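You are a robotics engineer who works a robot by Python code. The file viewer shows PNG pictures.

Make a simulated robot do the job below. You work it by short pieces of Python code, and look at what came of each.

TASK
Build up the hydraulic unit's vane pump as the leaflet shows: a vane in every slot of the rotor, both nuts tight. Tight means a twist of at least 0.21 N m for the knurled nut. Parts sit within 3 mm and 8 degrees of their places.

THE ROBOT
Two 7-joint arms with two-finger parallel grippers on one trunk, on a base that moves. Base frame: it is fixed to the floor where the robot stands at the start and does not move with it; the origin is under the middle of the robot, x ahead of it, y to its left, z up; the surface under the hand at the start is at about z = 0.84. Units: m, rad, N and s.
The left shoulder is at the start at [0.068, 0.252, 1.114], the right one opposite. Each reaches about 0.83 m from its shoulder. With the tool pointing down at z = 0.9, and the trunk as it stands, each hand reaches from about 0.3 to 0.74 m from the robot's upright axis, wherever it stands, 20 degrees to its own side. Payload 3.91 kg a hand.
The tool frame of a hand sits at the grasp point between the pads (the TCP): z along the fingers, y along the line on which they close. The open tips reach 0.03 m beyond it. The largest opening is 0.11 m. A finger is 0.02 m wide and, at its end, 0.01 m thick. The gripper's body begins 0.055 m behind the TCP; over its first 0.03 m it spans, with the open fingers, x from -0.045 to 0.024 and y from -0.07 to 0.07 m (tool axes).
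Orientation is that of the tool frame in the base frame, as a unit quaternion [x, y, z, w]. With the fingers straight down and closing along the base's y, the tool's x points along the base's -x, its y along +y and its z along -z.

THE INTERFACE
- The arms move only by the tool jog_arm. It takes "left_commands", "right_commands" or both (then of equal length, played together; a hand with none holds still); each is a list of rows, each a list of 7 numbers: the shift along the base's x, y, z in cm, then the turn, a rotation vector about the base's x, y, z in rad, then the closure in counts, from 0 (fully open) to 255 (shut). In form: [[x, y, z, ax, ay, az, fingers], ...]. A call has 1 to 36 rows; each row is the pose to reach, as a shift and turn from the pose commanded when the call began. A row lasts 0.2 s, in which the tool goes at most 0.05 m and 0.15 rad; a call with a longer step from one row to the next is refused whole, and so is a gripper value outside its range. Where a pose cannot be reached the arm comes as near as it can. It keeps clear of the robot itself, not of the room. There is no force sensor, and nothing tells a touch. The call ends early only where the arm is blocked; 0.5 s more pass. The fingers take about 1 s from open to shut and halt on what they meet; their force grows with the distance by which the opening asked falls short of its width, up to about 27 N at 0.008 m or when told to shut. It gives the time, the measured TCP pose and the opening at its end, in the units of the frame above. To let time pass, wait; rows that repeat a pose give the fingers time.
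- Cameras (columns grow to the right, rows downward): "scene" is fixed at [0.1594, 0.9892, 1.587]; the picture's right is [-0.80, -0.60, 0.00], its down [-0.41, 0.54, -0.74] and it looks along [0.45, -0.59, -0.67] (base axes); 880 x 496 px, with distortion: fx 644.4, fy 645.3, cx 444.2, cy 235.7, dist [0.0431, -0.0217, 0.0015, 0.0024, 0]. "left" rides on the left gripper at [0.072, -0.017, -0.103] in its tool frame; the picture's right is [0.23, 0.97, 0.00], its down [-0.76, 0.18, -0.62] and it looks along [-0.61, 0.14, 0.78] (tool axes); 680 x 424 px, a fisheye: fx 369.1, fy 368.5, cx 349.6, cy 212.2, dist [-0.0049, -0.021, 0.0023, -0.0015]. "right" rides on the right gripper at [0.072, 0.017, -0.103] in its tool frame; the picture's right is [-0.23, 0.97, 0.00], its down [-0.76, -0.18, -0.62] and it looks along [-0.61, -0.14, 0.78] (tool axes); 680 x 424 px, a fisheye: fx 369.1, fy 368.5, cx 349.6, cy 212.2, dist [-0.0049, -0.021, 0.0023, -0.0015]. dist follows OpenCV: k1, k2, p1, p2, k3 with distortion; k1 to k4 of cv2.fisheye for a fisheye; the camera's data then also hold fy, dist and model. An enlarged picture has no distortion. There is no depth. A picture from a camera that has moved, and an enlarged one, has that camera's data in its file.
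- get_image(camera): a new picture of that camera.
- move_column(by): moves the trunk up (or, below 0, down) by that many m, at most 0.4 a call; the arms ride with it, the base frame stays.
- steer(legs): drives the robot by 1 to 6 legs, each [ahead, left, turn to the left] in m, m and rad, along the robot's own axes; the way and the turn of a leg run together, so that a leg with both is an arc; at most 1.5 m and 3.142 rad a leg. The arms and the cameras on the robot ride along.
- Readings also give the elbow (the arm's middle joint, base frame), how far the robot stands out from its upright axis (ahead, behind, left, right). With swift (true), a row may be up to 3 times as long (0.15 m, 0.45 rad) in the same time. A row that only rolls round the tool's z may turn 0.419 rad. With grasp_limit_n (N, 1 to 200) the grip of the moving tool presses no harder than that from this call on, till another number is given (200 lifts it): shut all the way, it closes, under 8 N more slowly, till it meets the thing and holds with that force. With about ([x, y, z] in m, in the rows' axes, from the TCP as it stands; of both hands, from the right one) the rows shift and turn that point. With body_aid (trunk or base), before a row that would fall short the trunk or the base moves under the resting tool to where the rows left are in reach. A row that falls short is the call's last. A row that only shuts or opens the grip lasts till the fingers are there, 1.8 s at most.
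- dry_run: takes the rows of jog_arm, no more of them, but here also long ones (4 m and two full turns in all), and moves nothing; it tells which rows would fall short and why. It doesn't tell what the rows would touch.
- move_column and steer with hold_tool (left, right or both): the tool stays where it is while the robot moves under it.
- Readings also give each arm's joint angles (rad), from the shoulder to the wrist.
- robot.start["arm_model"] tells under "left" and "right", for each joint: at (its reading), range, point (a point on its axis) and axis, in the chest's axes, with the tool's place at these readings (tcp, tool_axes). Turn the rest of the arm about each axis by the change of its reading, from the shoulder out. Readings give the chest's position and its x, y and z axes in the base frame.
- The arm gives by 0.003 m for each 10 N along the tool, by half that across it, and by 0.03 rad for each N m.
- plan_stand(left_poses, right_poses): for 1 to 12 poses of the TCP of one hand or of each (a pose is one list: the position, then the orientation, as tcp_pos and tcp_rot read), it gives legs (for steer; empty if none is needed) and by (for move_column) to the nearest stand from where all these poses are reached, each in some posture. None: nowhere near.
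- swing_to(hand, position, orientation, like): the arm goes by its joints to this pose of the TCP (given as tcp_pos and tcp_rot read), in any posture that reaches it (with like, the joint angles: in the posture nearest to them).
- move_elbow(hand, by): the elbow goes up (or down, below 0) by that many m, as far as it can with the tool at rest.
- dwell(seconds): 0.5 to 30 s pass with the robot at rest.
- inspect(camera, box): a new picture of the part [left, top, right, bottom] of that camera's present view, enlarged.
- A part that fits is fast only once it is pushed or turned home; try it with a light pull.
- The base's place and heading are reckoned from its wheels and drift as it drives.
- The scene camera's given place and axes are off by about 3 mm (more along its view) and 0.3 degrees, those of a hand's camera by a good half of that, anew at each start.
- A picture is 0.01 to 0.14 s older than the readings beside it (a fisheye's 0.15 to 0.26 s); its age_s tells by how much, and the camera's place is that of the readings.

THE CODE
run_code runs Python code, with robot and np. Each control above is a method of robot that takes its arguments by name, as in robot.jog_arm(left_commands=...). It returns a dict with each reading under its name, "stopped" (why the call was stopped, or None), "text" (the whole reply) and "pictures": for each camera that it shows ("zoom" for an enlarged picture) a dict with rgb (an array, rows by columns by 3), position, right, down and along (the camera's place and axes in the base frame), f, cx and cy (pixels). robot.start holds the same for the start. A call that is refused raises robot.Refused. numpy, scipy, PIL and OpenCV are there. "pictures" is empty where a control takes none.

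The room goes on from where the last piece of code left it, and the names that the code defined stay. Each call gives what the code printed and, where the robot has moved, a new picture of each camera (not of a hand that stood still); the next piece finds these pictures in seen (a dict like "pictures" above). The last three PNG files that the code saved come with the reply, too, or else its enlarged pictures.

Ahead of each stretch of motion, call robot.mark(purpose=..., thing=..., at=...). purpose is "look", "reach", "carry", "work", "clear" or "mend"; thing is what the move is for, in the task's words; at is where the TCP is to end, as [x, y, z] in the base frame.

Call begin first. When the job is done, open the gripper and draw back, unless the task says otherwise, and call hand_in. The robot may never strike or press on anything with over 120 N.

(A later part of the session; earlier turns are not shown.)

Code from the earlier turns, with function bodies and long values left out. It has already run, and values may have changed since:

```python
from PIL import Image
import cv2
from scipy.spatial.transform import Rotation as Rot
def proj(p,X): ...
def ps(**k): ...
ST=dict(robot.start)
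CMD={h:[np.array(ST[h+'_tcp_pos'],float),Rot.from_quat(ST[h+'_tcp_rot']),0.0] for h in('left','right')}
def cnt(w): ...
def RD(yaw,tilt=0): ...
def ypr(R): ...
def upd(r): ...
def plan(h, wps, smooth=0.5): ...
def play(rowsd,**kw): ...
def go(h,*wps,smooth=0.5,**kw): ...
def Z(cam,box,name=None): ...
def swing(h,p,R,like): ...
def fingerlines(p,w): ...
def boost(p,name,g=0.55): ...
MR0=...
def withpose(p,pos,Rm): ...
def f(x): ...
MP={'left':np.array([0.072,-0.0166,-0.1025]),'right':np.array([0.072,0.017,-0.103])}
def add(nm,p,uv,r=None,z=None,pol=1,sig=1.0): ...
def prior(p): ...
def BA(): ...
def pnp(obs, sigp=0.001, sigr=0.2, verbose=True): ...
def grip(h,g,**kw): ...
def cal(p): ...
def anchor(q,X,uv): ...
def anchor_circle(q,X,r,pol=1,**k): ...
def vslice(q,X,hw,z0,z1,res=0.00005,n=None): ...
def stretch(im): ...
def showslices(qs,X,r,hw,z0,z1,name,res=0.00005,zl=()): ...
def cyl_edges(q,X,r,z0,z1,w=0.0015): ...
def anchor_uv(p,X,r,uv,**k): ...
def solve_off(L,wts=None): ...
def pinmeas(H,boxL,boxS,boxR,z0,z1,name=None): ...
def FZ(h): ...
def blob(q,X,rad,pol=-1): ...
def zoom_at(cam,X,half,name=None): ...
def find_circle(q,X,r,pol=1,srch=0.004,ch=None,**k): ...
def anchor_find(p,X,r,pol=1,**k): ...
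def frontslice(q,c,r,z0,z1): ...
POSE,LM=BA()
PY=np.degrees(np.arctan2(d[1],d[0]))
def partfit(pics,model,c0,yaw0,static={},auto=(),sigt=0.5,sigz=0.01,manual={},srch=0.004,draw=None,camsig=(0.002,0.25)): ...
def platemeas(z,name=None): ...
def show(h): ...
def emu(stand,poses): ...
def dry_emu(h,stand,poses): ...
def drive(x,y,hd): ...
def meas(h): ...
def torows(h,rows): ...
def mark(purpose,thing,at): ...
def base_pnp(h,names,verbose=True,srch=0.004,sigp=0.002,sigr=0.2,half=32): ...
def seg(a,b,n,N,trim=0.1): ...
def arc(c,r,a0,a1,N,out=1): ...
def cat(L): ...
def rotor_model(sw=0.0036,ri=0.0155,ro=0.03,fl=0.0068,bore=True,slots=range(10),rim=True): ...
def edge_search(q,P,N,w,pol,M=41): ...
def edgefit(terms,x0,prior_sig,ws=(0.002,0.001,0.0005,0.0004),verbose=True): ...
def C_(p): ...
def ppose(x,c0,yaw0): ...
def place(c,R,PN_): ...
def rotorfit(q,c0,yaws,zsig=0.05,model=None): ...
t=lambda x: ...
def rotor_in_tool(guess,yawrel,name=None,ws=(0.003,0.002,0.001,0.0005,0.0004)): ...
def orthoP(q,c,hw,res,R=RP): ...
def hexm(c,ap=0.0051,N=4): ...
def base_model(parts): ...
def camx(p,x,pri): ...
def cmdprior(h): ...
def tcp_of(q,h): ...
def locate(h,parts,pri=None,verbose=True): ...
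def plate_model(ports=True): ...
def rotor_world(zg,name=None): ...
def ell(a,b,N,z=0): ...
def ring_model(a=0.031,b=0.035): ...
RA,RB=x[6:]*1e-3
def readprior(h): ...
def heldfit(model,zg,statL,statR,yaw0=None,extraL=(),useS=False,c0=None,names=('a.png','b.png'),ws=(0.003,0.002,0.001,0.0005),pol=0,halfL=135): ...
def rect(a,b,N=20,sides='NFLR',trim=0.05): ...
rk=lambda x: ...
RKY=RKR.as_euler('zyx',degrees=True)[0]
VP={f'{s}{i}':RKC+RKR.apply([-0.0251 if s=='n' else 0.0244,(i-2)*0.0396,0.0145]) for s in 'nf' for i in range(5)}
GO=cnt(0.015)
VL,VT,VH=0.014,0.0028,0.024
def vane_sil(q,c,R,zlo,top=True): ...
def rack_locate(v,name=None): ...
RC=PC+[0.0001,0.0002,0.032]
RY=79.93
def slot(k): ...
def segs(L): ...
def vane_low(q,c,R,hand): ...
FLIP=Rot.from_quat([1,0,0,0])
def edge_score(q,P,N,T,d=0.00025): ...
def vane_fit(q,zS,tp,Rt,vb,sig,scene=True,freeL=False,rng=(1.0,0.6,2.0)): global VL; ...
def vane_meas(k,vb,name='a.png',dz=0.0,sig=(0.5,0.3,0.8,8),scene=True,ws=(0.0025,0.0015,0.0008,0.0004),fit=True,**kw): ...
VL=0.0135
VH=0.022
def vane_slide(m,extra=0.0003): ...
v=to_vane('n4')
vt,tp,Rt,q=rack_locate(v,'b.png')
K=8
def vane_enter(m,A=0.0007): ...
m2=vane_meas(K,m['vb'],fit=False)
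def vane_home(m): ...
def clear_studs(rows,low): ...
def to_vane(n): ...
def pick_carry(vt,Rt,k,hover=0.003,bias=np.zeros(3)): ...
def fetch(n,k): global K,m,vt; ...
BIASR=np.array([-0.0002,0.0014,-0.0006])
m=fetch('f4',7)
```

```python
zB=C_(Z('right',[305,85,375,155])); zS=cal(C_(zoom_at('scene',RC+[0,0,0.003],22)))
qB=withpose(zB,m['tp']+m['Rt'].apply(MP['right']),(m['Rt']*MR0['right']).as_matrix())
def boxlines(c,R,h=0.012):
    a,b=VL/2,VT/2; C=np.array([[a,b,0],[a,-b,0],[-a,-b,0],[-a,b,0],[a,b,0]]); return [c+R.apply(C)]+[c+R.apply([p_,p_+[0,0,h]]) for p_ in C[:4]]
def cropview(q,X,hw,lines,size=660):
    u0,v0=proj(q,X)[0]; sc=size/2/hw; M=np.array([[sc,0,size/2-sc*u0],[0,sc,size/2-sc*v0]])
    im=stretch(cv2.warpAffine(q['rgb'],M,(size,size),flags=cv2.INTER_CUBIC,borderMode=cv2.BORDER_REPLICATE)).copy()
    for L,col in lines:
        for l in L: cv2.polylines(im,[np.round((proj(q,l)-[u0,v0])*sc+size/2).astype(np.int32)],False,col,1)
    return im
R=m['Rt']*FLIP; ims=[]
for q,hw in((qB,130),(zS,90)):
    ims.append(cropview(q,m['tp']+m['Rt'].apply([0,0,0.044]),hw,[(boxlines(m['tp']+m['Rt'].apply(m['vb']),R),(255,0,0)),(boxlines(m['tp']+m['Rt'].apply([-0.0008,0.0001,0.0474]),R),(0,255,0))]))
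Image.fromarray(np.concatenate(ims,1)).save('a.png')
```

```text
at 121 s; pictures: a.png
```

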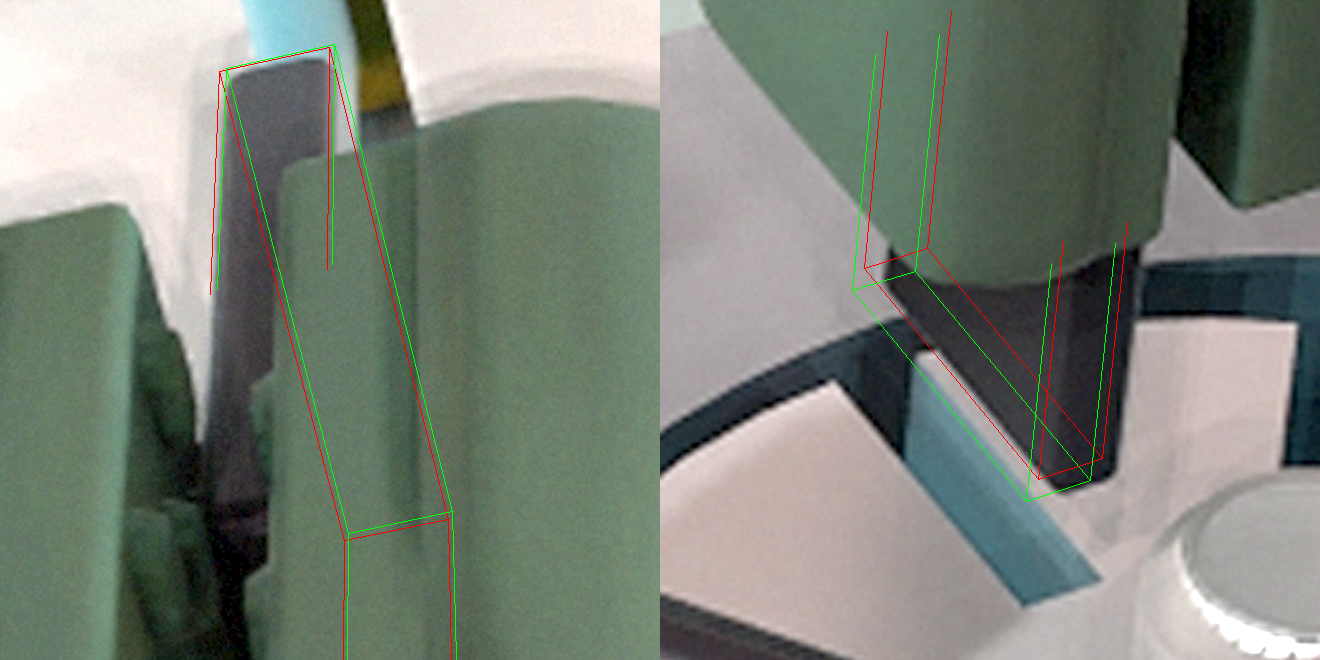

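```python
def rest():
    r=robot.dwell(seconds=0.5); upd(r)
print(zB['age_s'],zS['age_s'],ST['t'])
rest(); show('right')
m=vane_meas(K,[vt[0]+0.0002,0.0001,vt[2]+0.0215])
```

```text
0.23 0.025 120.8
right t 121.3 pos [0.526  0.3022 0.9533] ypr -28.05 [-0.17  0.28] w 0.0021 | meas-cmd mm [ 0.93 -2.23  1.18] deg [0.28 0.17 0.02] q [2.122, 0.038, -1.536, 1.501, -1.524, 1.606, -1.363] stopped None
 inliers 17/22 29/33
slot 7: radial 0.24 lateral -1.45 height 3.76 dyaw -0.52 lean(r,l) [ 0.   -0.05] | vane in tool [-0.3   0.09 46.17] pitch -5.5 VL 13.5 rotor [-0.06  0.4   7.17] true-cmd [ 0.64 -1.42 -0.73]
at 121 s; pictures: scene, a.png
```

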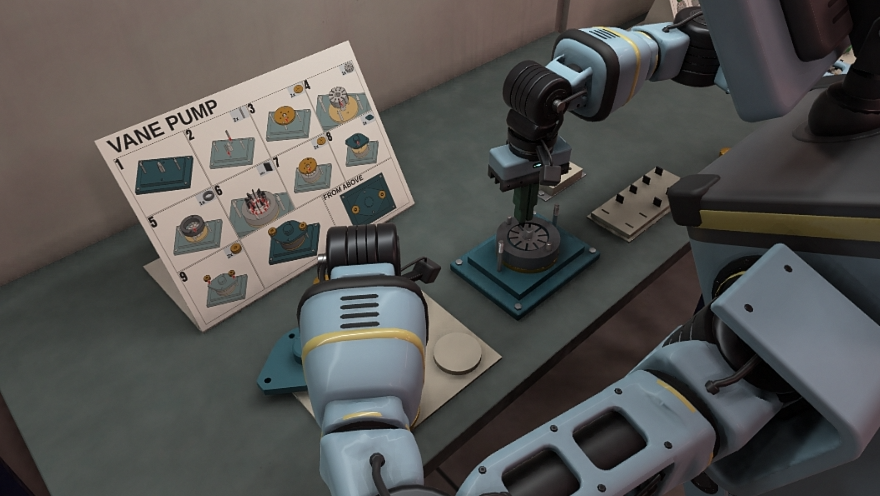

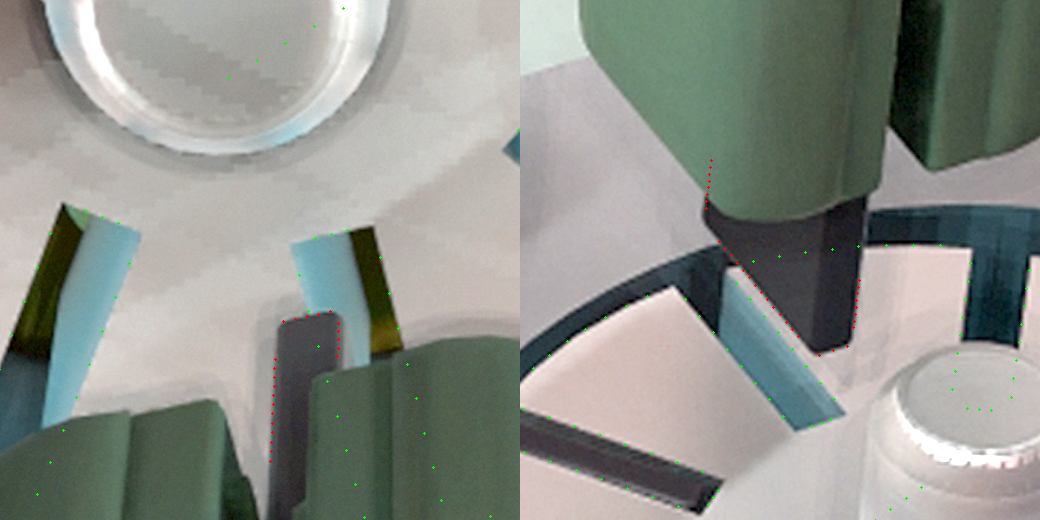

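```python
def fetch(n,k):
    global vt,m,K
    v=to_vane(n); hs=zoom_at('scene',RC+[0,0,0.005],22,'c.png'); vt,tp,Rt,q=rack_locate(v,'b.png')
    assert abs(vt[1])<0.004 and abs(vt[0])<0.003 and 0.022<vt[2]<0.028
    vt=np.array([np.clip(vt[0]+0.0005,-0.002,0.002),vt[1],0.0247]); K=k; pick_carry(vt,Rt,k,bias=np.array([0.0005,-0.0009,0.0]))
    rest(); m=vane_meas(k,[vt[0],0.0001,0.0467],rng=(1.4,0.45,2.25),sig=(0.8,0.25,1.2,8)); return m
def insert(m,name='d.png'):
    vane_enter(m); m2=vane_meas(K,m['vb'],fit=False,name=name); return m2
m2=insert(m)
assert m2['off'][2]<-0.0015
vane_home(m2); m=fetch('f3',6)
```

```text
right t 122.7 pos [0.527  0.3044 0.9461] ypr -27.46 [-0.    0.47] w 0.0021 | meas-cmd mm [ 1.43 -1.43  0.94] deg [0.47 0.   0.19] q [2.112, 0.037, -1.545, 1.497, -1.532, 1.597, -1.374] stopped None
slot 7: radial -0.14 lateral 0.31 height -1.97 dyaw 0.03 lean(r,l) [ 0.38 -0.09] | vane in tool [-0.3   0.09 46.17] pitch 0.0 VL 13.5 rotor [-0.07  0.36  6.43] true-cmd [ 0.63 -1.28  0.51]
right t 124.0 pos [0.5272 0.3048 0.9363] ypr -27.46 [-0.03  0.36] w 0.0138 | meas-cmd mm [ 1.71 -0.89  1.14] deg [0.36 0.03 0.19] q [2.096, 0.037, -1.557, 1.501, -1.548, 1.583, -1.372] stopped None
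right t 126.9 pos [0.45   0.0896 0.8922] ypr -10.15 [-0.23  0.02] w 0.0148 | meas-cmd mm [ 0.79 -2.45  1.16] deg [ 0.02  0.23 -0.  ] q [2.004, 0.724, -1.59, 2.096, -1.644, 1.541, -1.766] stopped None
 inliers 36/120 36/120 19/120 29/120 23/30
true-cmd [-0.54 -2.69 -0.01] ypr (np.float64(-10.19), array([-0.12, -0.06])) vane in slot [ 0.55 -0.81 -5.37] vane top in tool mm [-1.09  0.62 23.88]
right t 127.7 pos [0.45   0.0911 0.8916] ypr -10.15 [-0.34  0.03] w 0.0019 | meas-cmd mm [ 0.69 -1.57  0.56] deg [ 0.03  0.34 -0.  ] q [2.004, 0.723, -1.59, 2.093, -1.644, 1.541, -1.766] stopped None
right t 130.8 pos [0.518  0.2927 0.9511] ypr -63.88 [-0.1   0.06] w 0.0021 | meas-cmd mm [ 2.8  -2.35 -0.06] deg [0.06 0.1  0.19] q [2.14, 0.075, -1.573, 1.56, -1.499, 1.574, -0.717] stopped None
 inliers 17/22 24/33
slot 6: radial 1.59 lateral -0.67 height 3.25 dyaw 0.31 lean(r,l) [0.   0.09] | vane in tool [-0.52 -0.04 46.19] pitch -1.5 VL 13.5 rotor [-0.26  0.12 -2.27] true-cmd [ 0.45 -2.61 -0.27]
at 131 s; pictures: scene, right, c.png, b.png, a.png
```

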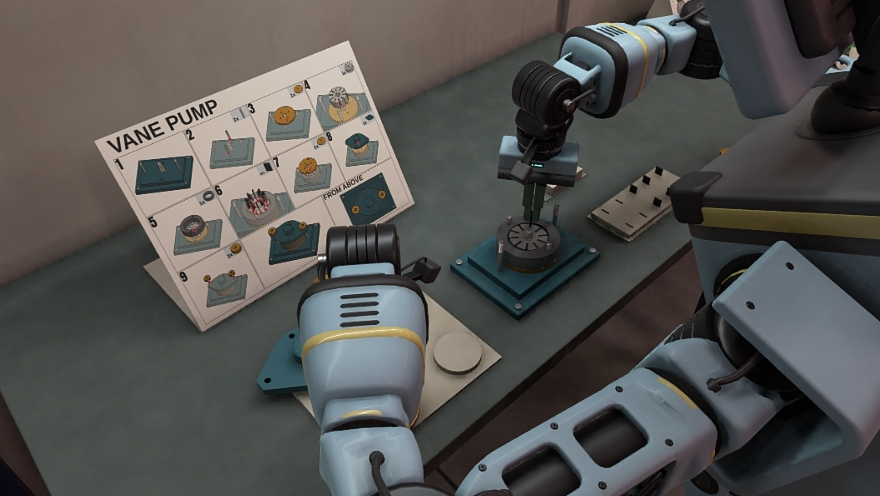

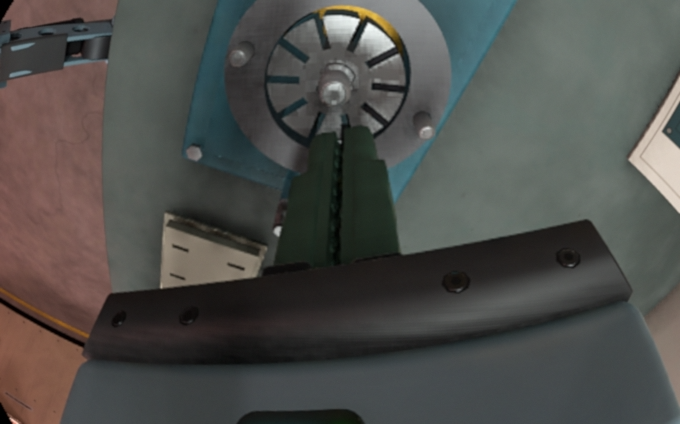

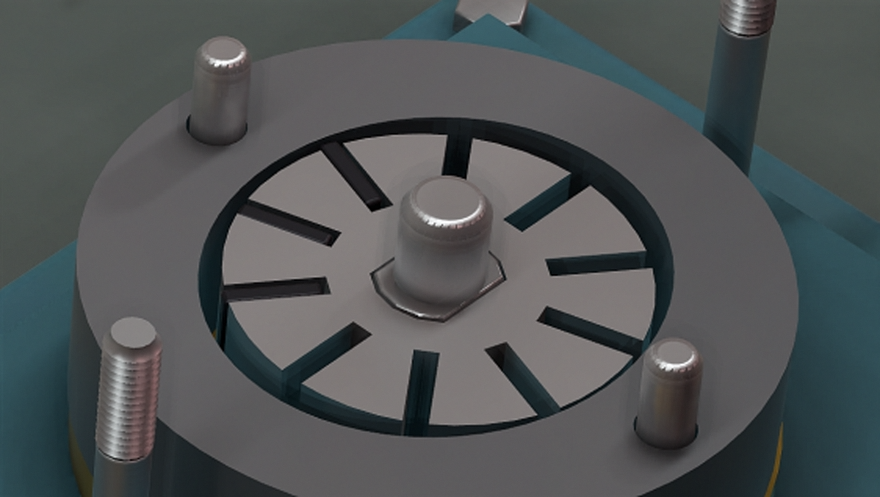

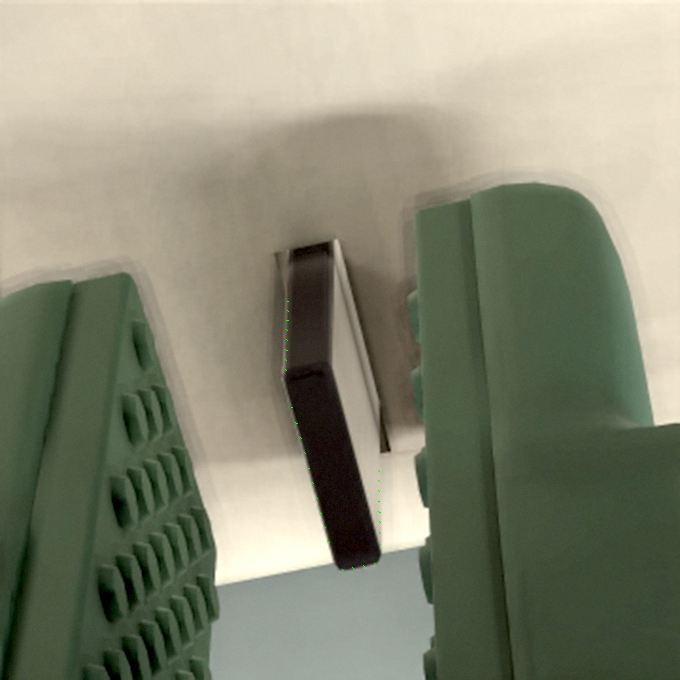

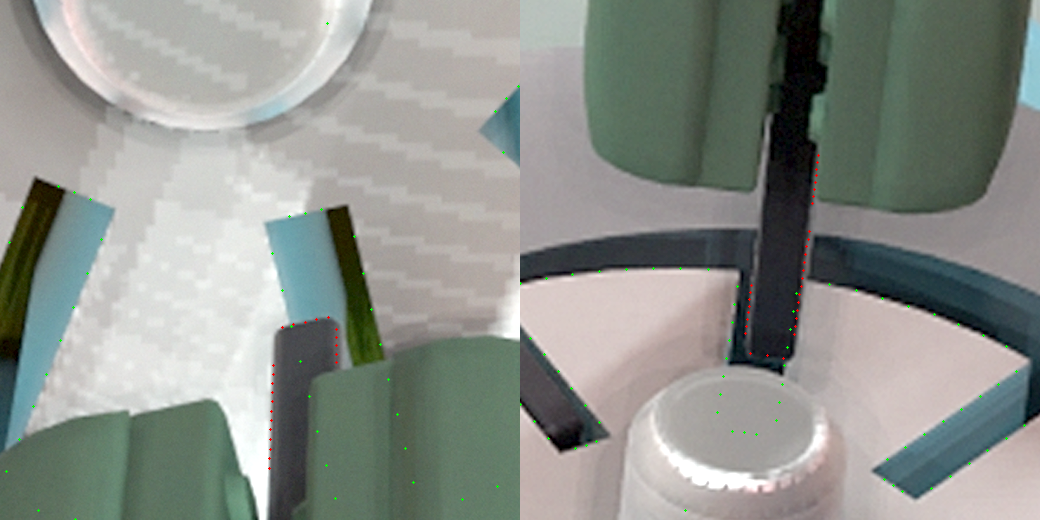

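```python
m2=insert(m)
assert m2['off'][2]<-0.0015
BIASR=np.array([0.0,0.0019,-0.0003])
vane_home(m2); m=fetch('f2',5)
```

```text
right t 132.7 pos [0.517  0.2954 0.9458] ypr -64.29 [0. 0.] w 0.0021 | meas-cmd mm [ 1.81 -1.42  1.08] deg [0.   0.   0.03] q [2.131, 0.07, -1.58, 1.562, -1.51, 1.566, -0.703] stopped None
slot 6: radial -0.46 lateral -0.29 height -3.00 dyaw 0.20 lean(r,l) [0.1  0.08] | vane in tool [-0.52 -0.04 46.19] pitch 0.0 VL 13.5 rotor [-0.42  0.03 -8.17] true-cmd [-0.4  -2.52 -0.07]
right t 134.0 pos [0.5164 0.2949 0.9372] ypr -64.29 [-0.06 -0.1 ] w 0.0149 | meas-cmd mm [ 1.08 -1.98  1.47] deg [-0.1   0.06  0.03] q [2.117, 0.07, -1.592, 1.562, -1.522, 1.555, -0.703] stopped None
right t 137.0 pos [0.4432 0.0523 0.8934] ypr -10.15 [-0.1   0.12] w 0.0149 | meas-cmd mm [ 0.78 -1.34  2.06] deg [ 0.12  0.1  -0.  ] q [2.011, 0.843, -1.604, 2.126, -1.644, 1.522, -1.857] stopped None
 inliers 26/120 36/120 20/120 10/120 27/30
true-cmd [ 0.47 -0.69  2.36] ypr (np.float64(-10.05), array([-0.59,  0.11])) vane in slot [0.98 0.21 5.29] vane top in tool mm [-1.   -1.07 26.55]
right t 137.7 pos [0.4428 0.0514 0.8924] ypr -10.15 [0.02 0.23] w 0.0019 | meas-cmd mm [ 0.56 -1.19  1.06] deg [ 0.23 -0.02 -0.  ] q [2.011, 0.845, -1.602, 2.126, -1.644, 1.522, -1.859] stopped None
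right t 141.8 pos [0.502  0.2913 0.9512] ypr -100.1 [-0.12  0.5 ] w 0.0019 | meas-cmd mm [ 0.98 -1.71  0.04] deg [ 0.5   0.12 -0.03] q [2.183, 0.099, -1.6, 1.637, -1.463, 1.538, -0.037] stopped None
 inliers 16/22 29/33
slot 5: radial 1.93 lateral -1.78 height 0.84 dyaw 0.50 lean(r,l) [0.5  0.05] | vane in tool [-0.57 -0.09 47.77] pitch -0.1 VL 13.5 rotor [-0.44  0.01 -8.93] true-cmd [-2.18 -2.79 -1.09]
at 142 s; pictures: scene, right, c.png, b.png, a.png
```

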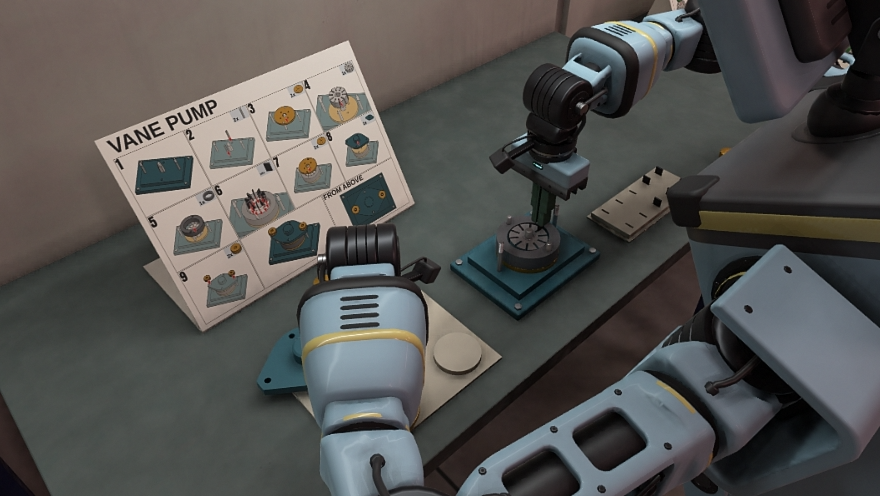

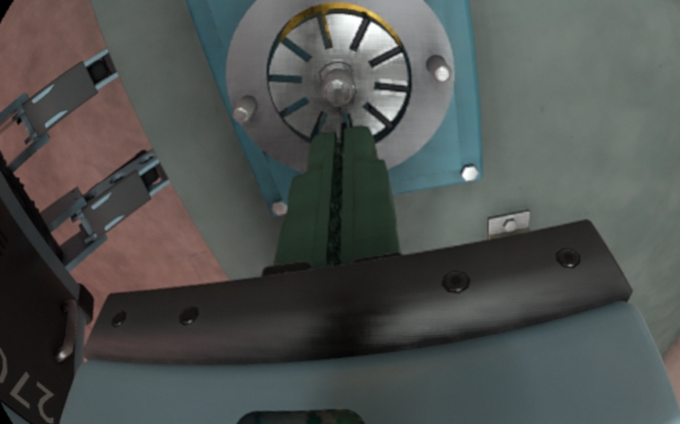

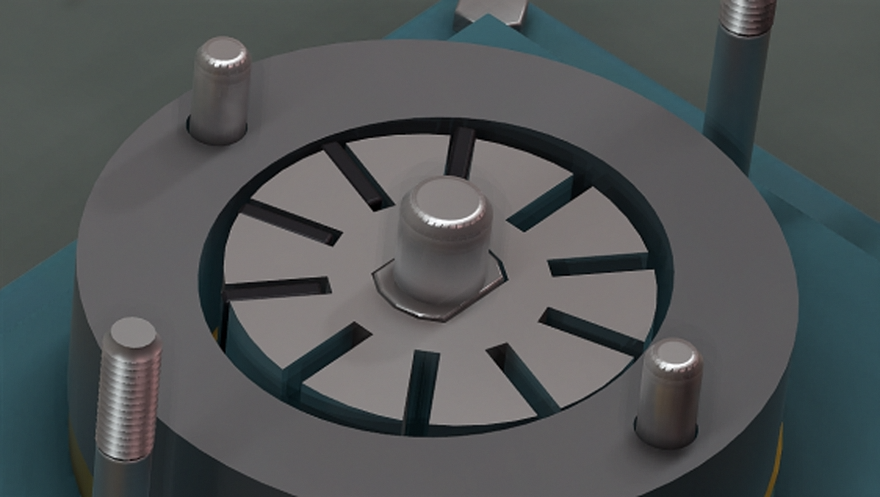

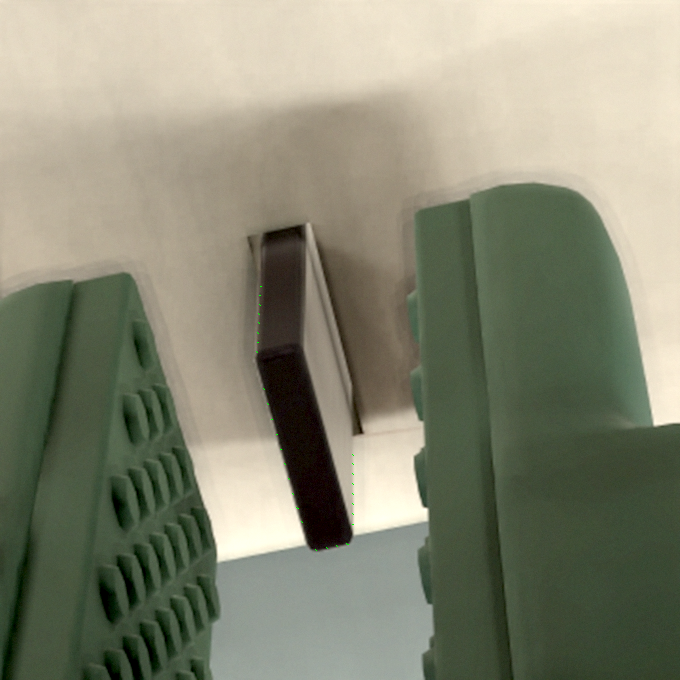

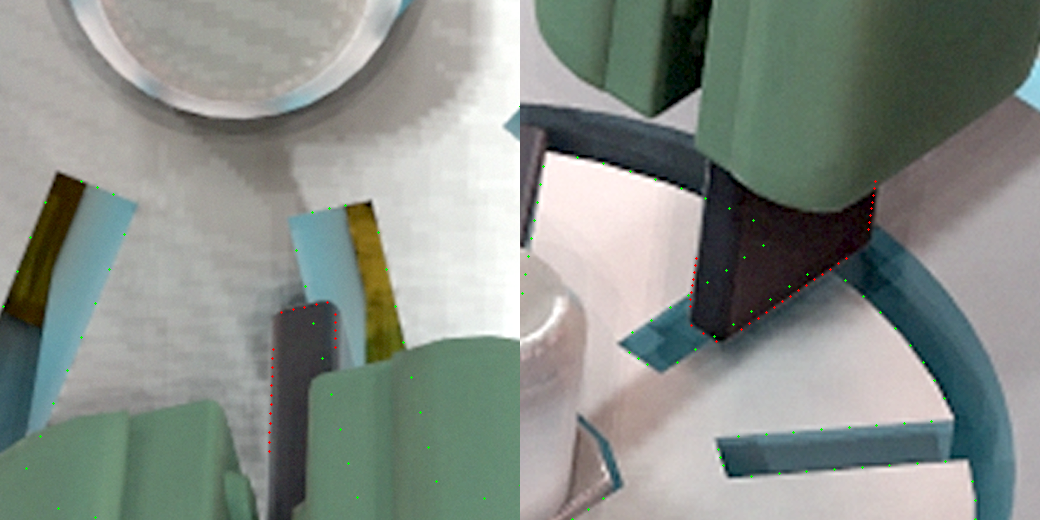

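```python
ROFF=np.array([-0.00044,0.0,0])
def slot(k):
    th=RY+36*k; yaw=(th+100.5)%180-100.5; a=np.radians(th-PY); dr=np.array([np.cos(np.radians(th)),np.sin(np.radians(th)),0])
    rb=1/np.hypot(np.cos(a)/RA,np.sin(a)/RB)+(np.array([0.0002,-0.00005,0])-ROFF)@dr
    rr=0.0155+VL/2+min((rb-0.0155-VL)/2,0.0015); return th,yaw,rr,RC+ROFF+rr*dr
YB={44:(0,0.7,0),8:(0.5,-0.7,0.5),-28:(0.6,-1.35,-0.4),-64:(0.1,-2.55,-0.2),-100:(-2.1,-2.8,-0.8)}
def fetch(n,k):
    global vt,m,K,ROFF
    v=to_vane(n); hs=zoom_at('scene',RC+[0,0,0.005],22,'c.png'); vt,tp,Rt,q=rack_locate(v,'b.png')
    assert abs(vt[1])<0.004 and abs(vt[0])<0.003 and 0.022<vt[2]<0.028
    vt=np.array([np.clip(vt[0]+0.0005,-0.002,0.002),vt[1],0.025]); K=k; pick_carry(vt,Rt,k,hover=0.0035,bias=np.array(YB[int(round(slot(k)[1]))])*1e-3)
    rest(); m=vane_meas(k,[vt[0],0.0,0.047],rng=(1.4,0.45,2.25),sig=(0.8,0.25,1.2,8)); ROFF=m['rot'][0]-RC; return m
m2=insert(m)
assert m2['off'][2]<-0.0015
BIASR=np.array([0.0,0.0012,-0.0006])
vane_home(m2); m=fetch('n2',4)
```

```text
right t 143.6 pos [0.5049 0.2931 0.9468] ypr -100.42 [0.19 0.31] w 0.0019 | meas-cmd mm [ 1.69 -1.47 -0.32] deg [ 0.31 -0.19  0.05] q [2.18, 0.089, -1.607, 1.623, -1.471, 1.536, -0.035] stopped None
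slot 5: radial -3.65 lateral 2.75 height 1.72 dyaw -0.31 lean(r,l) [-1.63  2.57] | vane in tool [-0.57 -0.09 47.77] pitch 0.0 VL 13.5 rotor [-0.39 -0.03 -6.45] true-cmd [3.59 1.64 3.74]
Traceback (most recent call last):
  File "code98", line 15, in <module>
    assert m2['off'][2]<-0.0015
           ^^^^^^^^^^^^^^^^^^^^
AssertionError
at 144 s; pictures: scene, right, d.png
```

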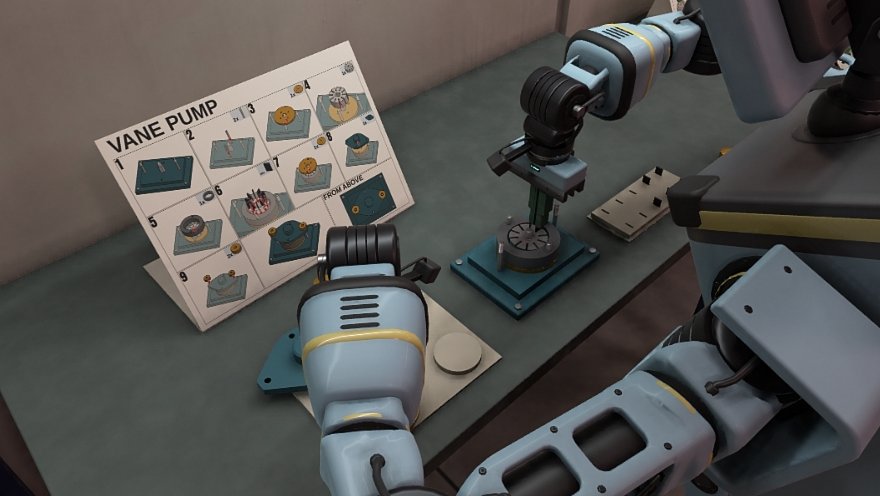

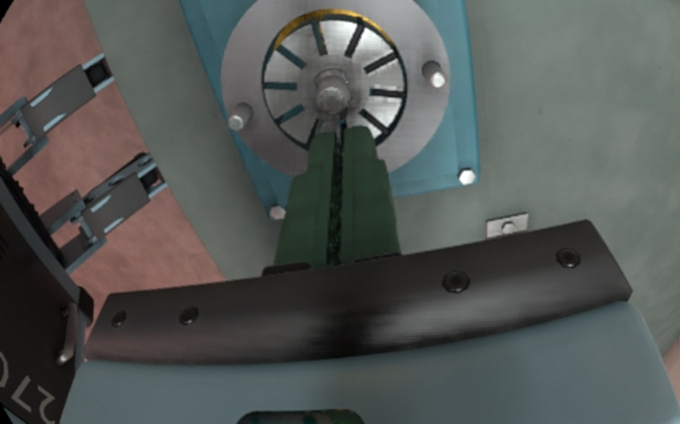

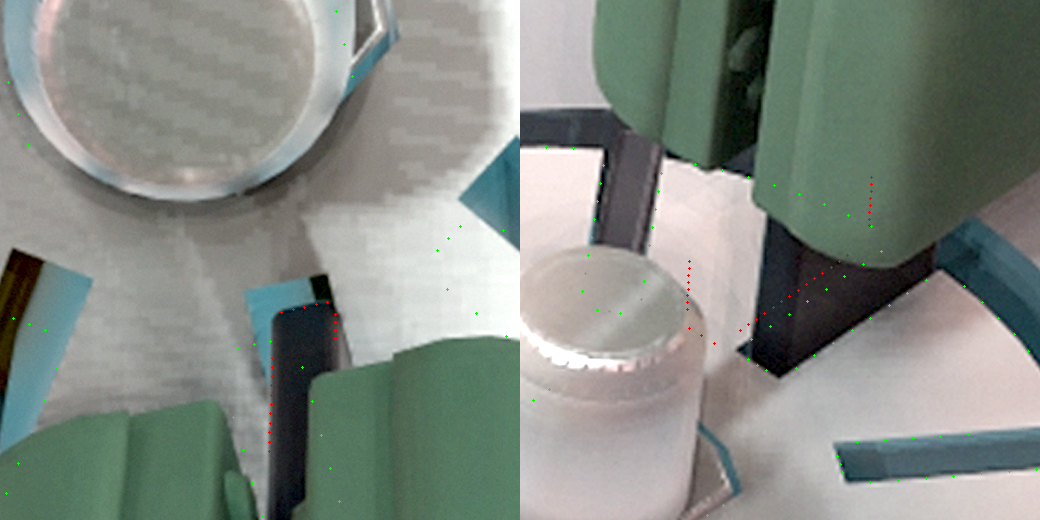

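```python
PB={'left':np.zeros(3),'right':np.zeros(3)}
def cmdprior(h): return CMD[h][0]+PB[h]+CMD[h][1].apply(MP[h]),CMD[h][1]*MR0[h]
def insert(m,name='d.png'):
    PB['right']=m['tp']-CMD['right'][0]+[0,0,0.0006]; vane_enter(m); m2=vane_meas(K,m['vb'],fit=False,name=name); return m2
def fetch(n,k):
    global vt,m,K,ROFF
    v=to_vane(n); PB['right']=np.array([0,-0.001,0.0008]); hs=zoom_at('scene',RC+[0,0,0.005],22,'c.png'); vt,tp,Rt,q=rack_locate(v,'b.png')
    assert abs(vt[1])<0.004 and abs(vt[0])<0.003 and 0.022<vt[2]<0.028
    vt=np.array([np.clip(vt[0]+0.0005,-0.002,0.002),vt[1],0.025]); K=k; PB['right']=np.array(YB[int(round(slot(k)[1]))])*1e-3; pick_carry(vt,Rt,k,hover=0.0035,bias=PB['right'])
    rest(); m=vane_meas(k,[vt[0],0.0,0.047],rng=(1.4,0.45,2.25),sig=(0.8,0.25,1.2,8)); ROFF=m['rot'][0]-RC; return m
PB['right']=np.array([-0.0018,-0.0028,-0.0005])
m2=vane_meas(K,m['vb'],fit=False,name='d.png')
assert m2['off'][2]<-0.0015 and abs(m2['off'][1])<0.0007
BIASR=np.array([0.0,0.0012,-0.0006])
vane_home(m2); m=fetch('n2',4)
```

```text
slot 5: radial 0.01 lateral 0.43 height -1.06 dyaw -0.01 lean(r,l) [ 0.32 -0.08] | vane in tool [-0.57 -0.09 47.77] pitch 0.0 VL 13.5 rotor [-0.35 -0.05 -4.56] true-cmd [-1.74 -2.77  1.05]
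Traceback (most recent call last):
  File "code99", line 14, in <module>
    assert m2['off'][2]<-0.0015 and abs(m2['off'][1])<0.0007
           ^^^^^^^^^^^^^^^^^^^^^^^^^^^^^^^^^^^^^^^^^^^^^^^^^
AssertionError
at 144 s; pictures: d.png
```

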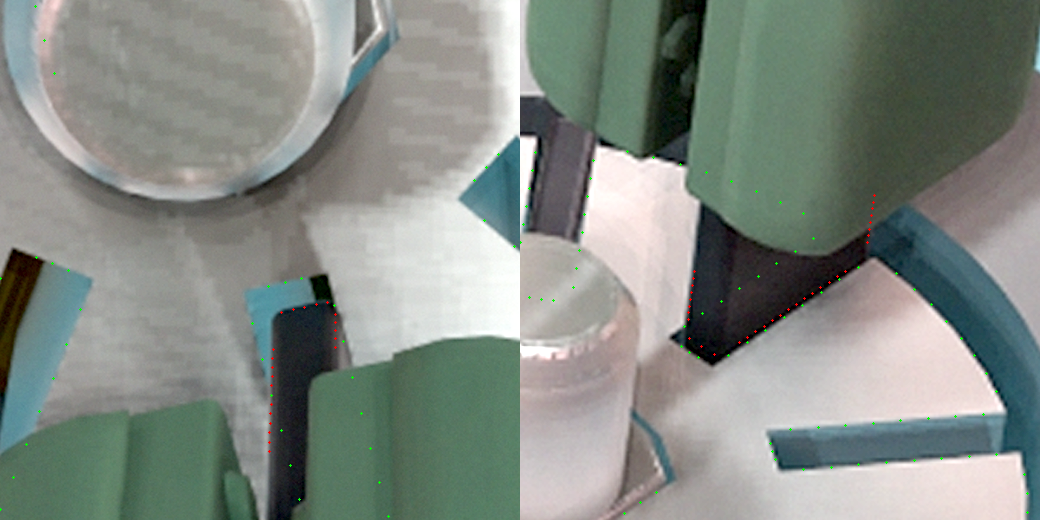

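```python
rest(); m2=vane_meas(K,m['vb'],fit=False,name='d.png')
assert m2['off'][2]<-0.0015 and abs(m2['off'][1])<0.0007
BIASR=np.array([0.0,0.0012,-0.0006])
vane_home(m2); m=fetch('n2',4)
```

```text
slot 5: radial -0.38 lateral 0.33 height -3.02 dyaw -0.07 lean(r,l) [ 0.29 -0.17] | vane in tool [-0.57 -0.09 47.77] pitch 0.0 VL 13.5 rotor [-0.33 -0.04 -3.65] true-cmd [-1.8  -2.32 -0.91]
right t 145.9 pos [0.504  0.2929 0.9371] ypr -100.42 [0.1  0.23] w 0.0151 | meas-cmd mm [ 0.95 -1.69  0.52] deg [ 0.23 -0.1   0.05] q [2.164, 0.089, -1.62, 1.625, -1.487, 1.524, -0.033] stopped None
right t 149.8 pos [0.3941 0.0591 0.8916] ypr -9.92 [-0.21  0.25] w 0.0151 | meas-cmd mm [ 0.44 -2.52  0.56] deg [0.25 0.21 0.22] q [1.988, 0.899, -1.592, 2.306, -1.667, 1.538, -1.735] stopped None
 inliers 28/120 25/120 44/120 24/120 26/30
true-cmd [-0.4  -0.81  3.76] ypr (np.float64(-9.96), array([-0.58, -0.06])) vane in slot [0.58 0.34 3.86] vane top in tool mm [-1.32  0.09 27.65]
right t 150.8 pos [0.3953 0.0594 0.8912] ypr -9.92 [-0.21  0.25] w 0.002 | meas-cmd mm [ 1.64 -2.22  0.16] deg [0.25 0.21 0.22] q [1.986, 0.899, -1.592, 2.307, -1.667, 1.538, -1.733] stopped None
right t 153.9 pos [0.4891 0.2955 0.9525] ypr 44.13 [-0.02 -0.26] w 0.002 | meas-cmd mm [ 1.67 -1.69  0.54] deg [-0.26  0.02  0.2 ] q [2.094, 0.094, -1.518, 1.674, -1.539, 1.623, -2.506] stopped None
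 inliers 9/22 24/33
slot 4: radial 0.98 lateral 0.47 height 3.04 dyaw 0.14 lean(r,l) [-0.02 -0.16] | vane in tool [-0.13  0.12 47.02] pitch -4.1 VL 13.5 rotor [-0.32 -0.07 -1.96] true-cmd [ 0.33  0.27 -0.44]
at 154 s; pictures: scene, right, c.png, b.png, a.png
```

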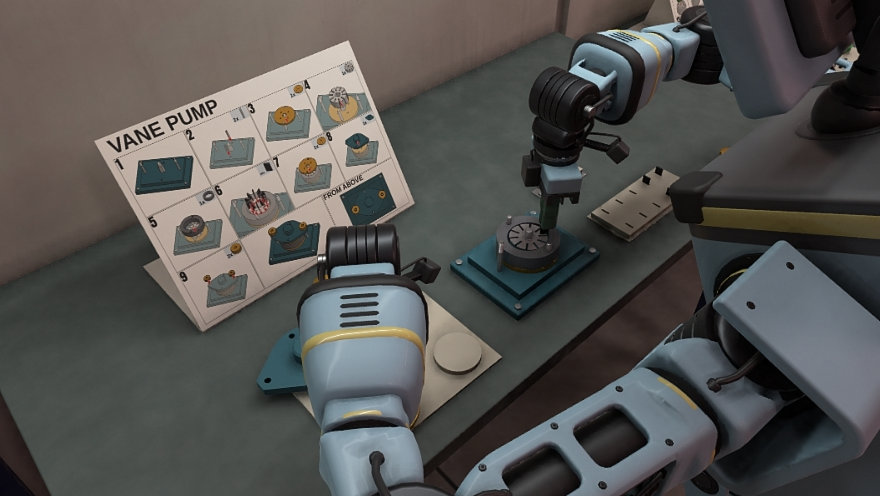

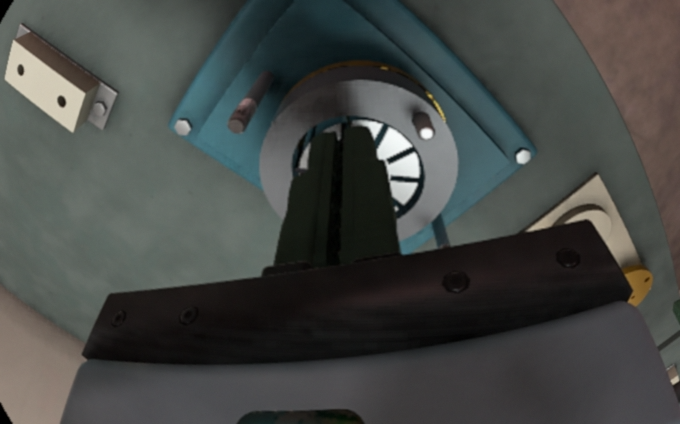

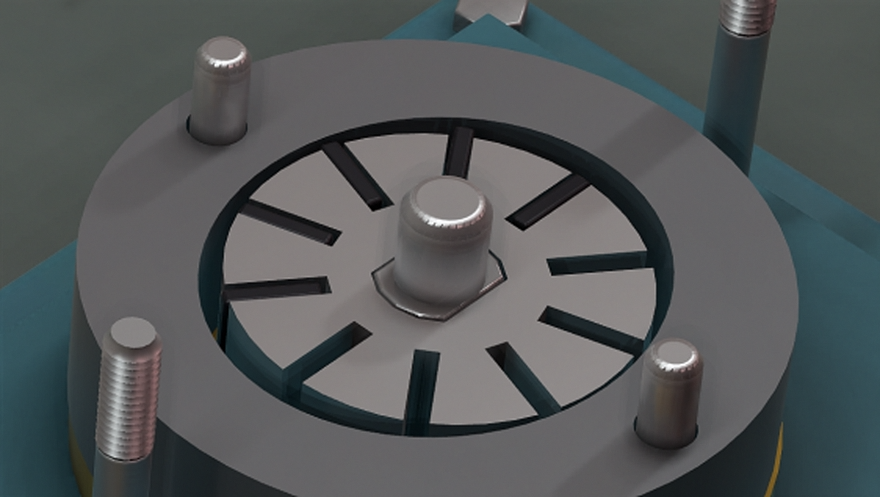

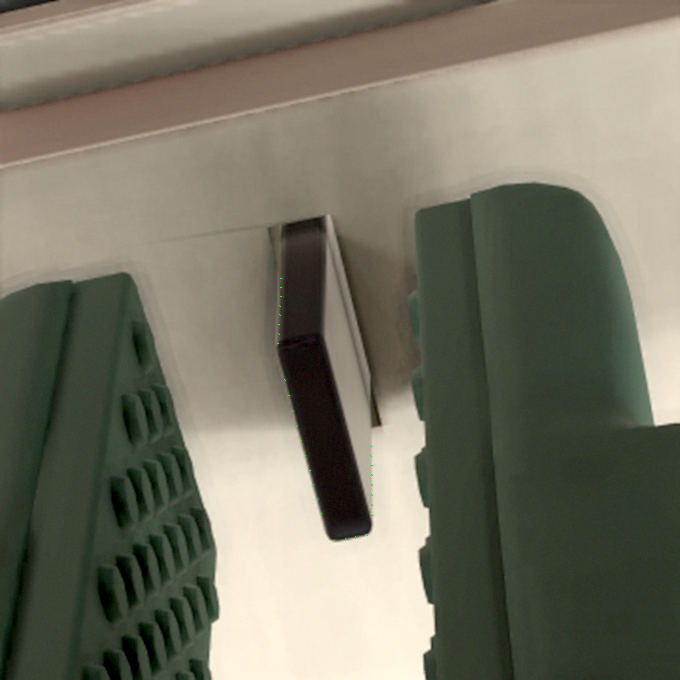

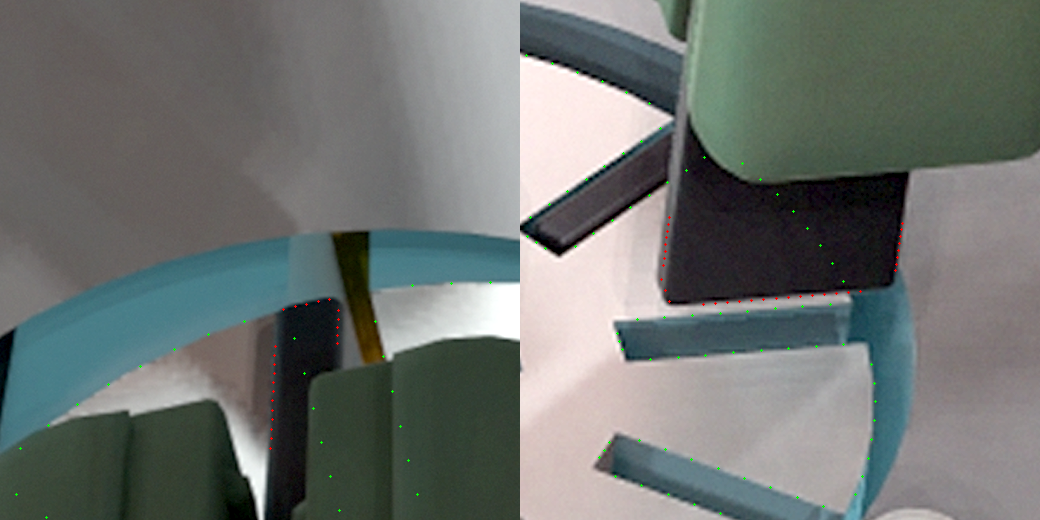

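```python
def insert(m,name='d.png'):
    PB['right']=m['tp']-CMD['right'][0]+[0,0,0.0006]; vane_enter(m); m2=vane_meas(K,m['vb'],fit=False,name=name)
    if m2['off'][2]>-0.0015: rest(); m2=vane_meas(K,m['vb'],fit=False,name=name)
    assert m2['off'][2]<-0.0015 and abs(m2['off'][1])<0.0008
    return m2
m2=insert(m)
vane_home(m2); m=fetch('n1',3)
```

```text
right t 155.8 pos [0.489  0.2966 0.9466] ypr 44.13 [-0.02 -0.26] w 0.002 | meas-cmd mm [ 1.27 -1.69  0.88] deg [-0.26  0.02  0.32] q [2.086, 0.089, -1.527, 1.672, -1.548, 1.616, -2.505] stopped None
slot 4: radial -0.09 lateral -0.42 height -2.26 dyaw 0.31 lean(r,l) [-0.31 -0.24] | vane in tool [-0.13  0.12 47.02] pitch 0.0 VL 13.5 rotor [-0.41 -0.01 -5.32] true-cmd [0.03 0.77 0.5 ]
right t 157.7 pos [0.49   0.2974 0.9372] ypr 43.92 [ 0.04 -0.11] w 0.0149 | meas-cmd mm [ 2.12 -0.74  2.03] deg [-0.11 -0.04  0.1 ] q [2.082, 0.091, -1.553, 1.672, -1.555, 1.588, -2.505] stopped None
right t 161.0 pos [0.3885 0.0219 0.891 ] ypr -10.15 [-0.21  0.25] w 0.0149 | meas-cmd mm [ 1.73 -0.71 -0.04] deg [ 0.25  0.21 -0.  ] q [1.981, 1.031, -1.588, 2.321, -1.667, 1.529, -1.85] stopped None
 inliers 22/120 31/120 51/120 36/120 14/120 27/30
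true-cmd [ 0.04 -1.7   1.14] ypr (np.float64(-10.12), array([-0.51,  0.19])) vane in slot [ 0.61 -0.61  5.35] vane top in tool mm [-0.72 -0.17 25.04]
right t 161.7 pos [0.3885 0.0217 0.8909] ypr -10.15 [-0.21  0.25] w 0.0021 | meas-cmd mm [ 1.73 -0.91 -0.14] deg [ 0.25  0.21 -0.  ] q [1.981, 1.031, -1.588, 2.321, -1.667, 1.529, -1.85] stopped None
right t 164.8 pos [0.4833 0.3111 0.9519] ypr 7.87 [0.11 0.01] w 0.0017 | meas-cmd mm [ 1.76 -1.3   0.44] deg [ 0.01 -0.11 -0.06] q [2.121, 0.052, -1.545, 1.663, -1.52, 1.595, -1.843] stopped None
 inliers 14/22 25/33
slot 3: radial -0.10 lateral -0.38 height 3.27 dyaw 0.20 lean(r,l) [ 0.19 -0.21] | vane in tool [-0.05 -0.   46.08] pitch -2.9 VL 13.5 rotor [-0.44  0.03 -6.76] true-cmd [ 0.52  0.14 -0.65]
at 165 s; pictures: scene, right, c.png, b.png, a.png
```

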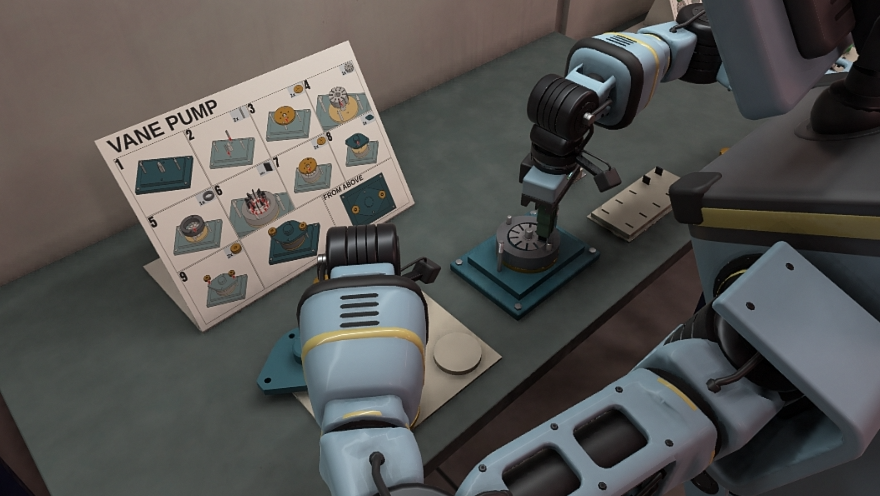

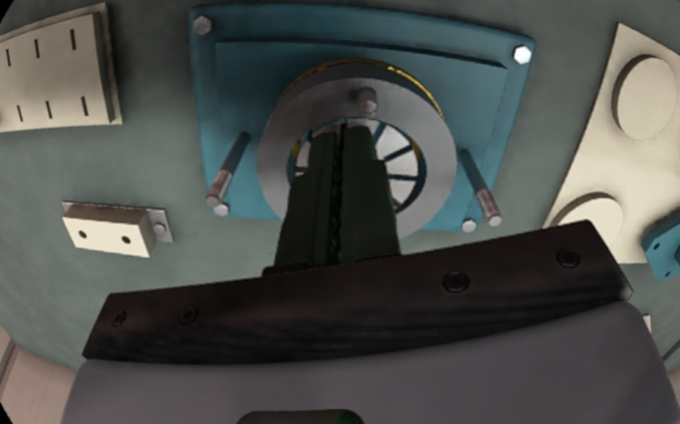

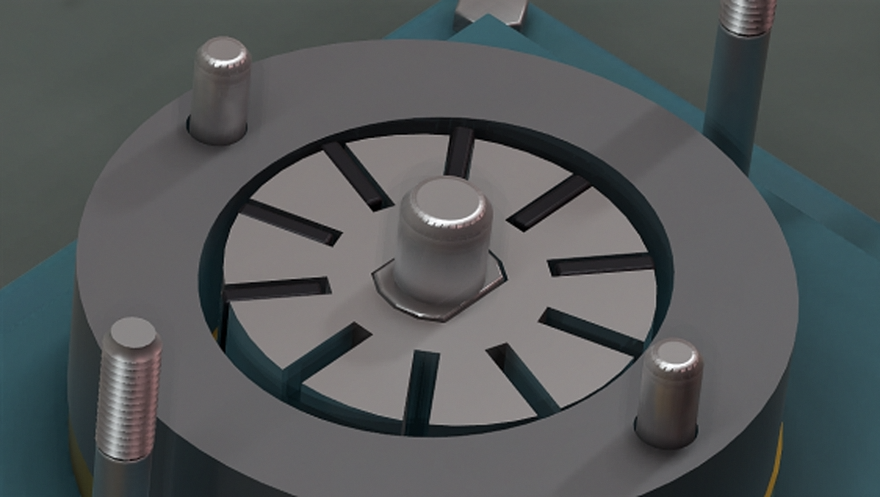

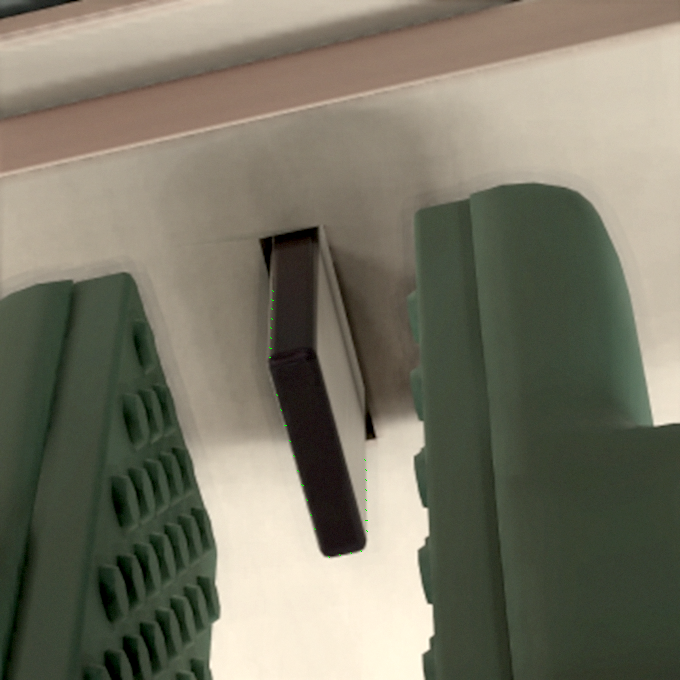

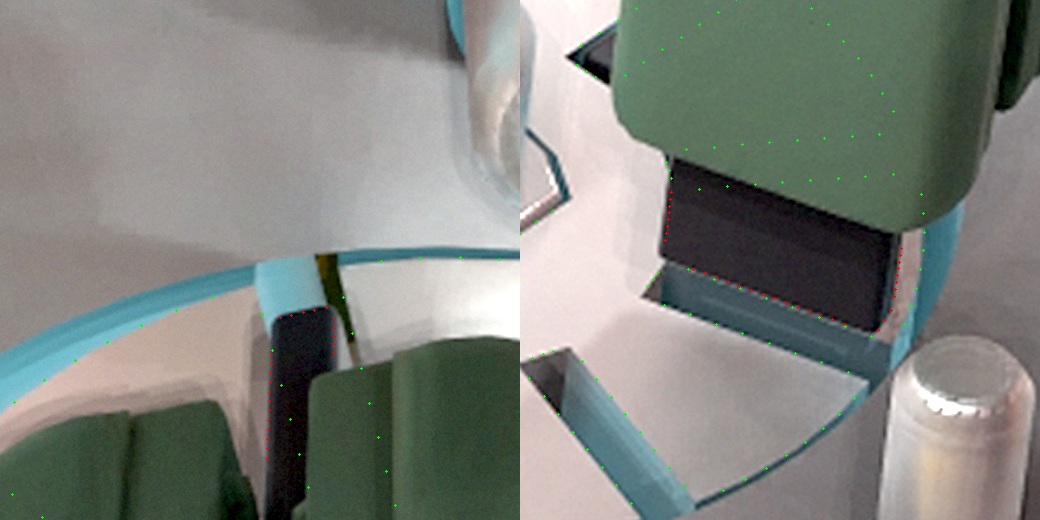

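```python
m2=insert(m)
YB[-28]=(0.6,-0.8,-0.5)
vane_home(m2); m=fetch('f1',2)
```

```text
right t 166.6 pos [0.4824 0.3103 0.9464] ypr 7.87 [0.23 0.02] w 0.0017 | meas-cmd mm [ 0.89 -1.6   1.41] deg [ 0.01 -0.23  0.09] q [2.112, 0.056, -1.552, 1.669, -1.531, 1.588, -1.841] stopped None
slot 3: radial 0.52 lateral 0.22 height -1.76 dyaw 0.12 lean(r,l) [ 0.07 -0.23] | vane in tool [-0.05 -0.   46.08] pitch 0.0 VL 13.5 rotor [-0.45  0.03 -5.63] true-cmd [ 0.04 -0.06  0.8 ]
right t 168.5 pos [0.4821 0.3107 0.9344] ypr 7.87 [ 0.12 -0.11] w 0.0149 | meas-cmd mm [ 0.61 -1.31 -0.47] deg [-0.11 -0.12  0.09] q [2.096, 0.056, -1.567, 1.669, -1.546, 1.574, -1.841] stopped None
right t 171.3 pos [0.4359 0.0114 0.8912] ypr -9.8 [0.02 0.23] w 0.0149 | meas-cmd mm [ 0.46 -2.52  0.16] deg [ 0.23 -0.02  0.35] q [2.016, 0.963, -1.604, 2.143, -1.641, 1.517, -1.965] stopped None
 inliers 21/120 38/120 28/120 16/120 26/30
true-cmd [ 0.4  -2.83  3.29] ypr (np.float64(-9.83), array([-0.33,  0.22])) vane in slot [ 1.05 -0.67  1.8 ] vane top in tool mm [-0.55  0.79 27.19]
right t 172.3 pos [0.4365 0.0121 0.8916] ypr -10.26 [0.02 0.23] w 0.002 | meas-cmd mm [ 0.93 -2.6   0.56] deg [ 0.23 -0.02 -0.12] q [2.016, 0.96, -1.602, 2.143, -1.642, 1.518, -1.953] stopped None
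right t 175.6 pos [0.4846 0.3267 0.9539] ypr -28.16 [0.06 0.22] w 0.002 | meas-cmd mm [ 0.54 -0.08  1.44] deg [ 0.22 -0.06 -0.09] q [2.155, 0.012, -1.574, 1.62, -1.485, 1.562, -1.22] stopped None
 inliers 17/22 29/33
slot 2: radial 0.65 lateral 0.86 height 5.35 dyaw 0.07 lean(r,l) [-0.08 -0.01] | vane in tool [ 0.23  0.01 46.06] pitch -2.8 VL 13.5 rotor [-0.42 -0.02 -4.21] true-cmd [ 0.1  -1.44  0.41]
at 176 s; pictures: scene, right, c.png, b.png, a.png
```

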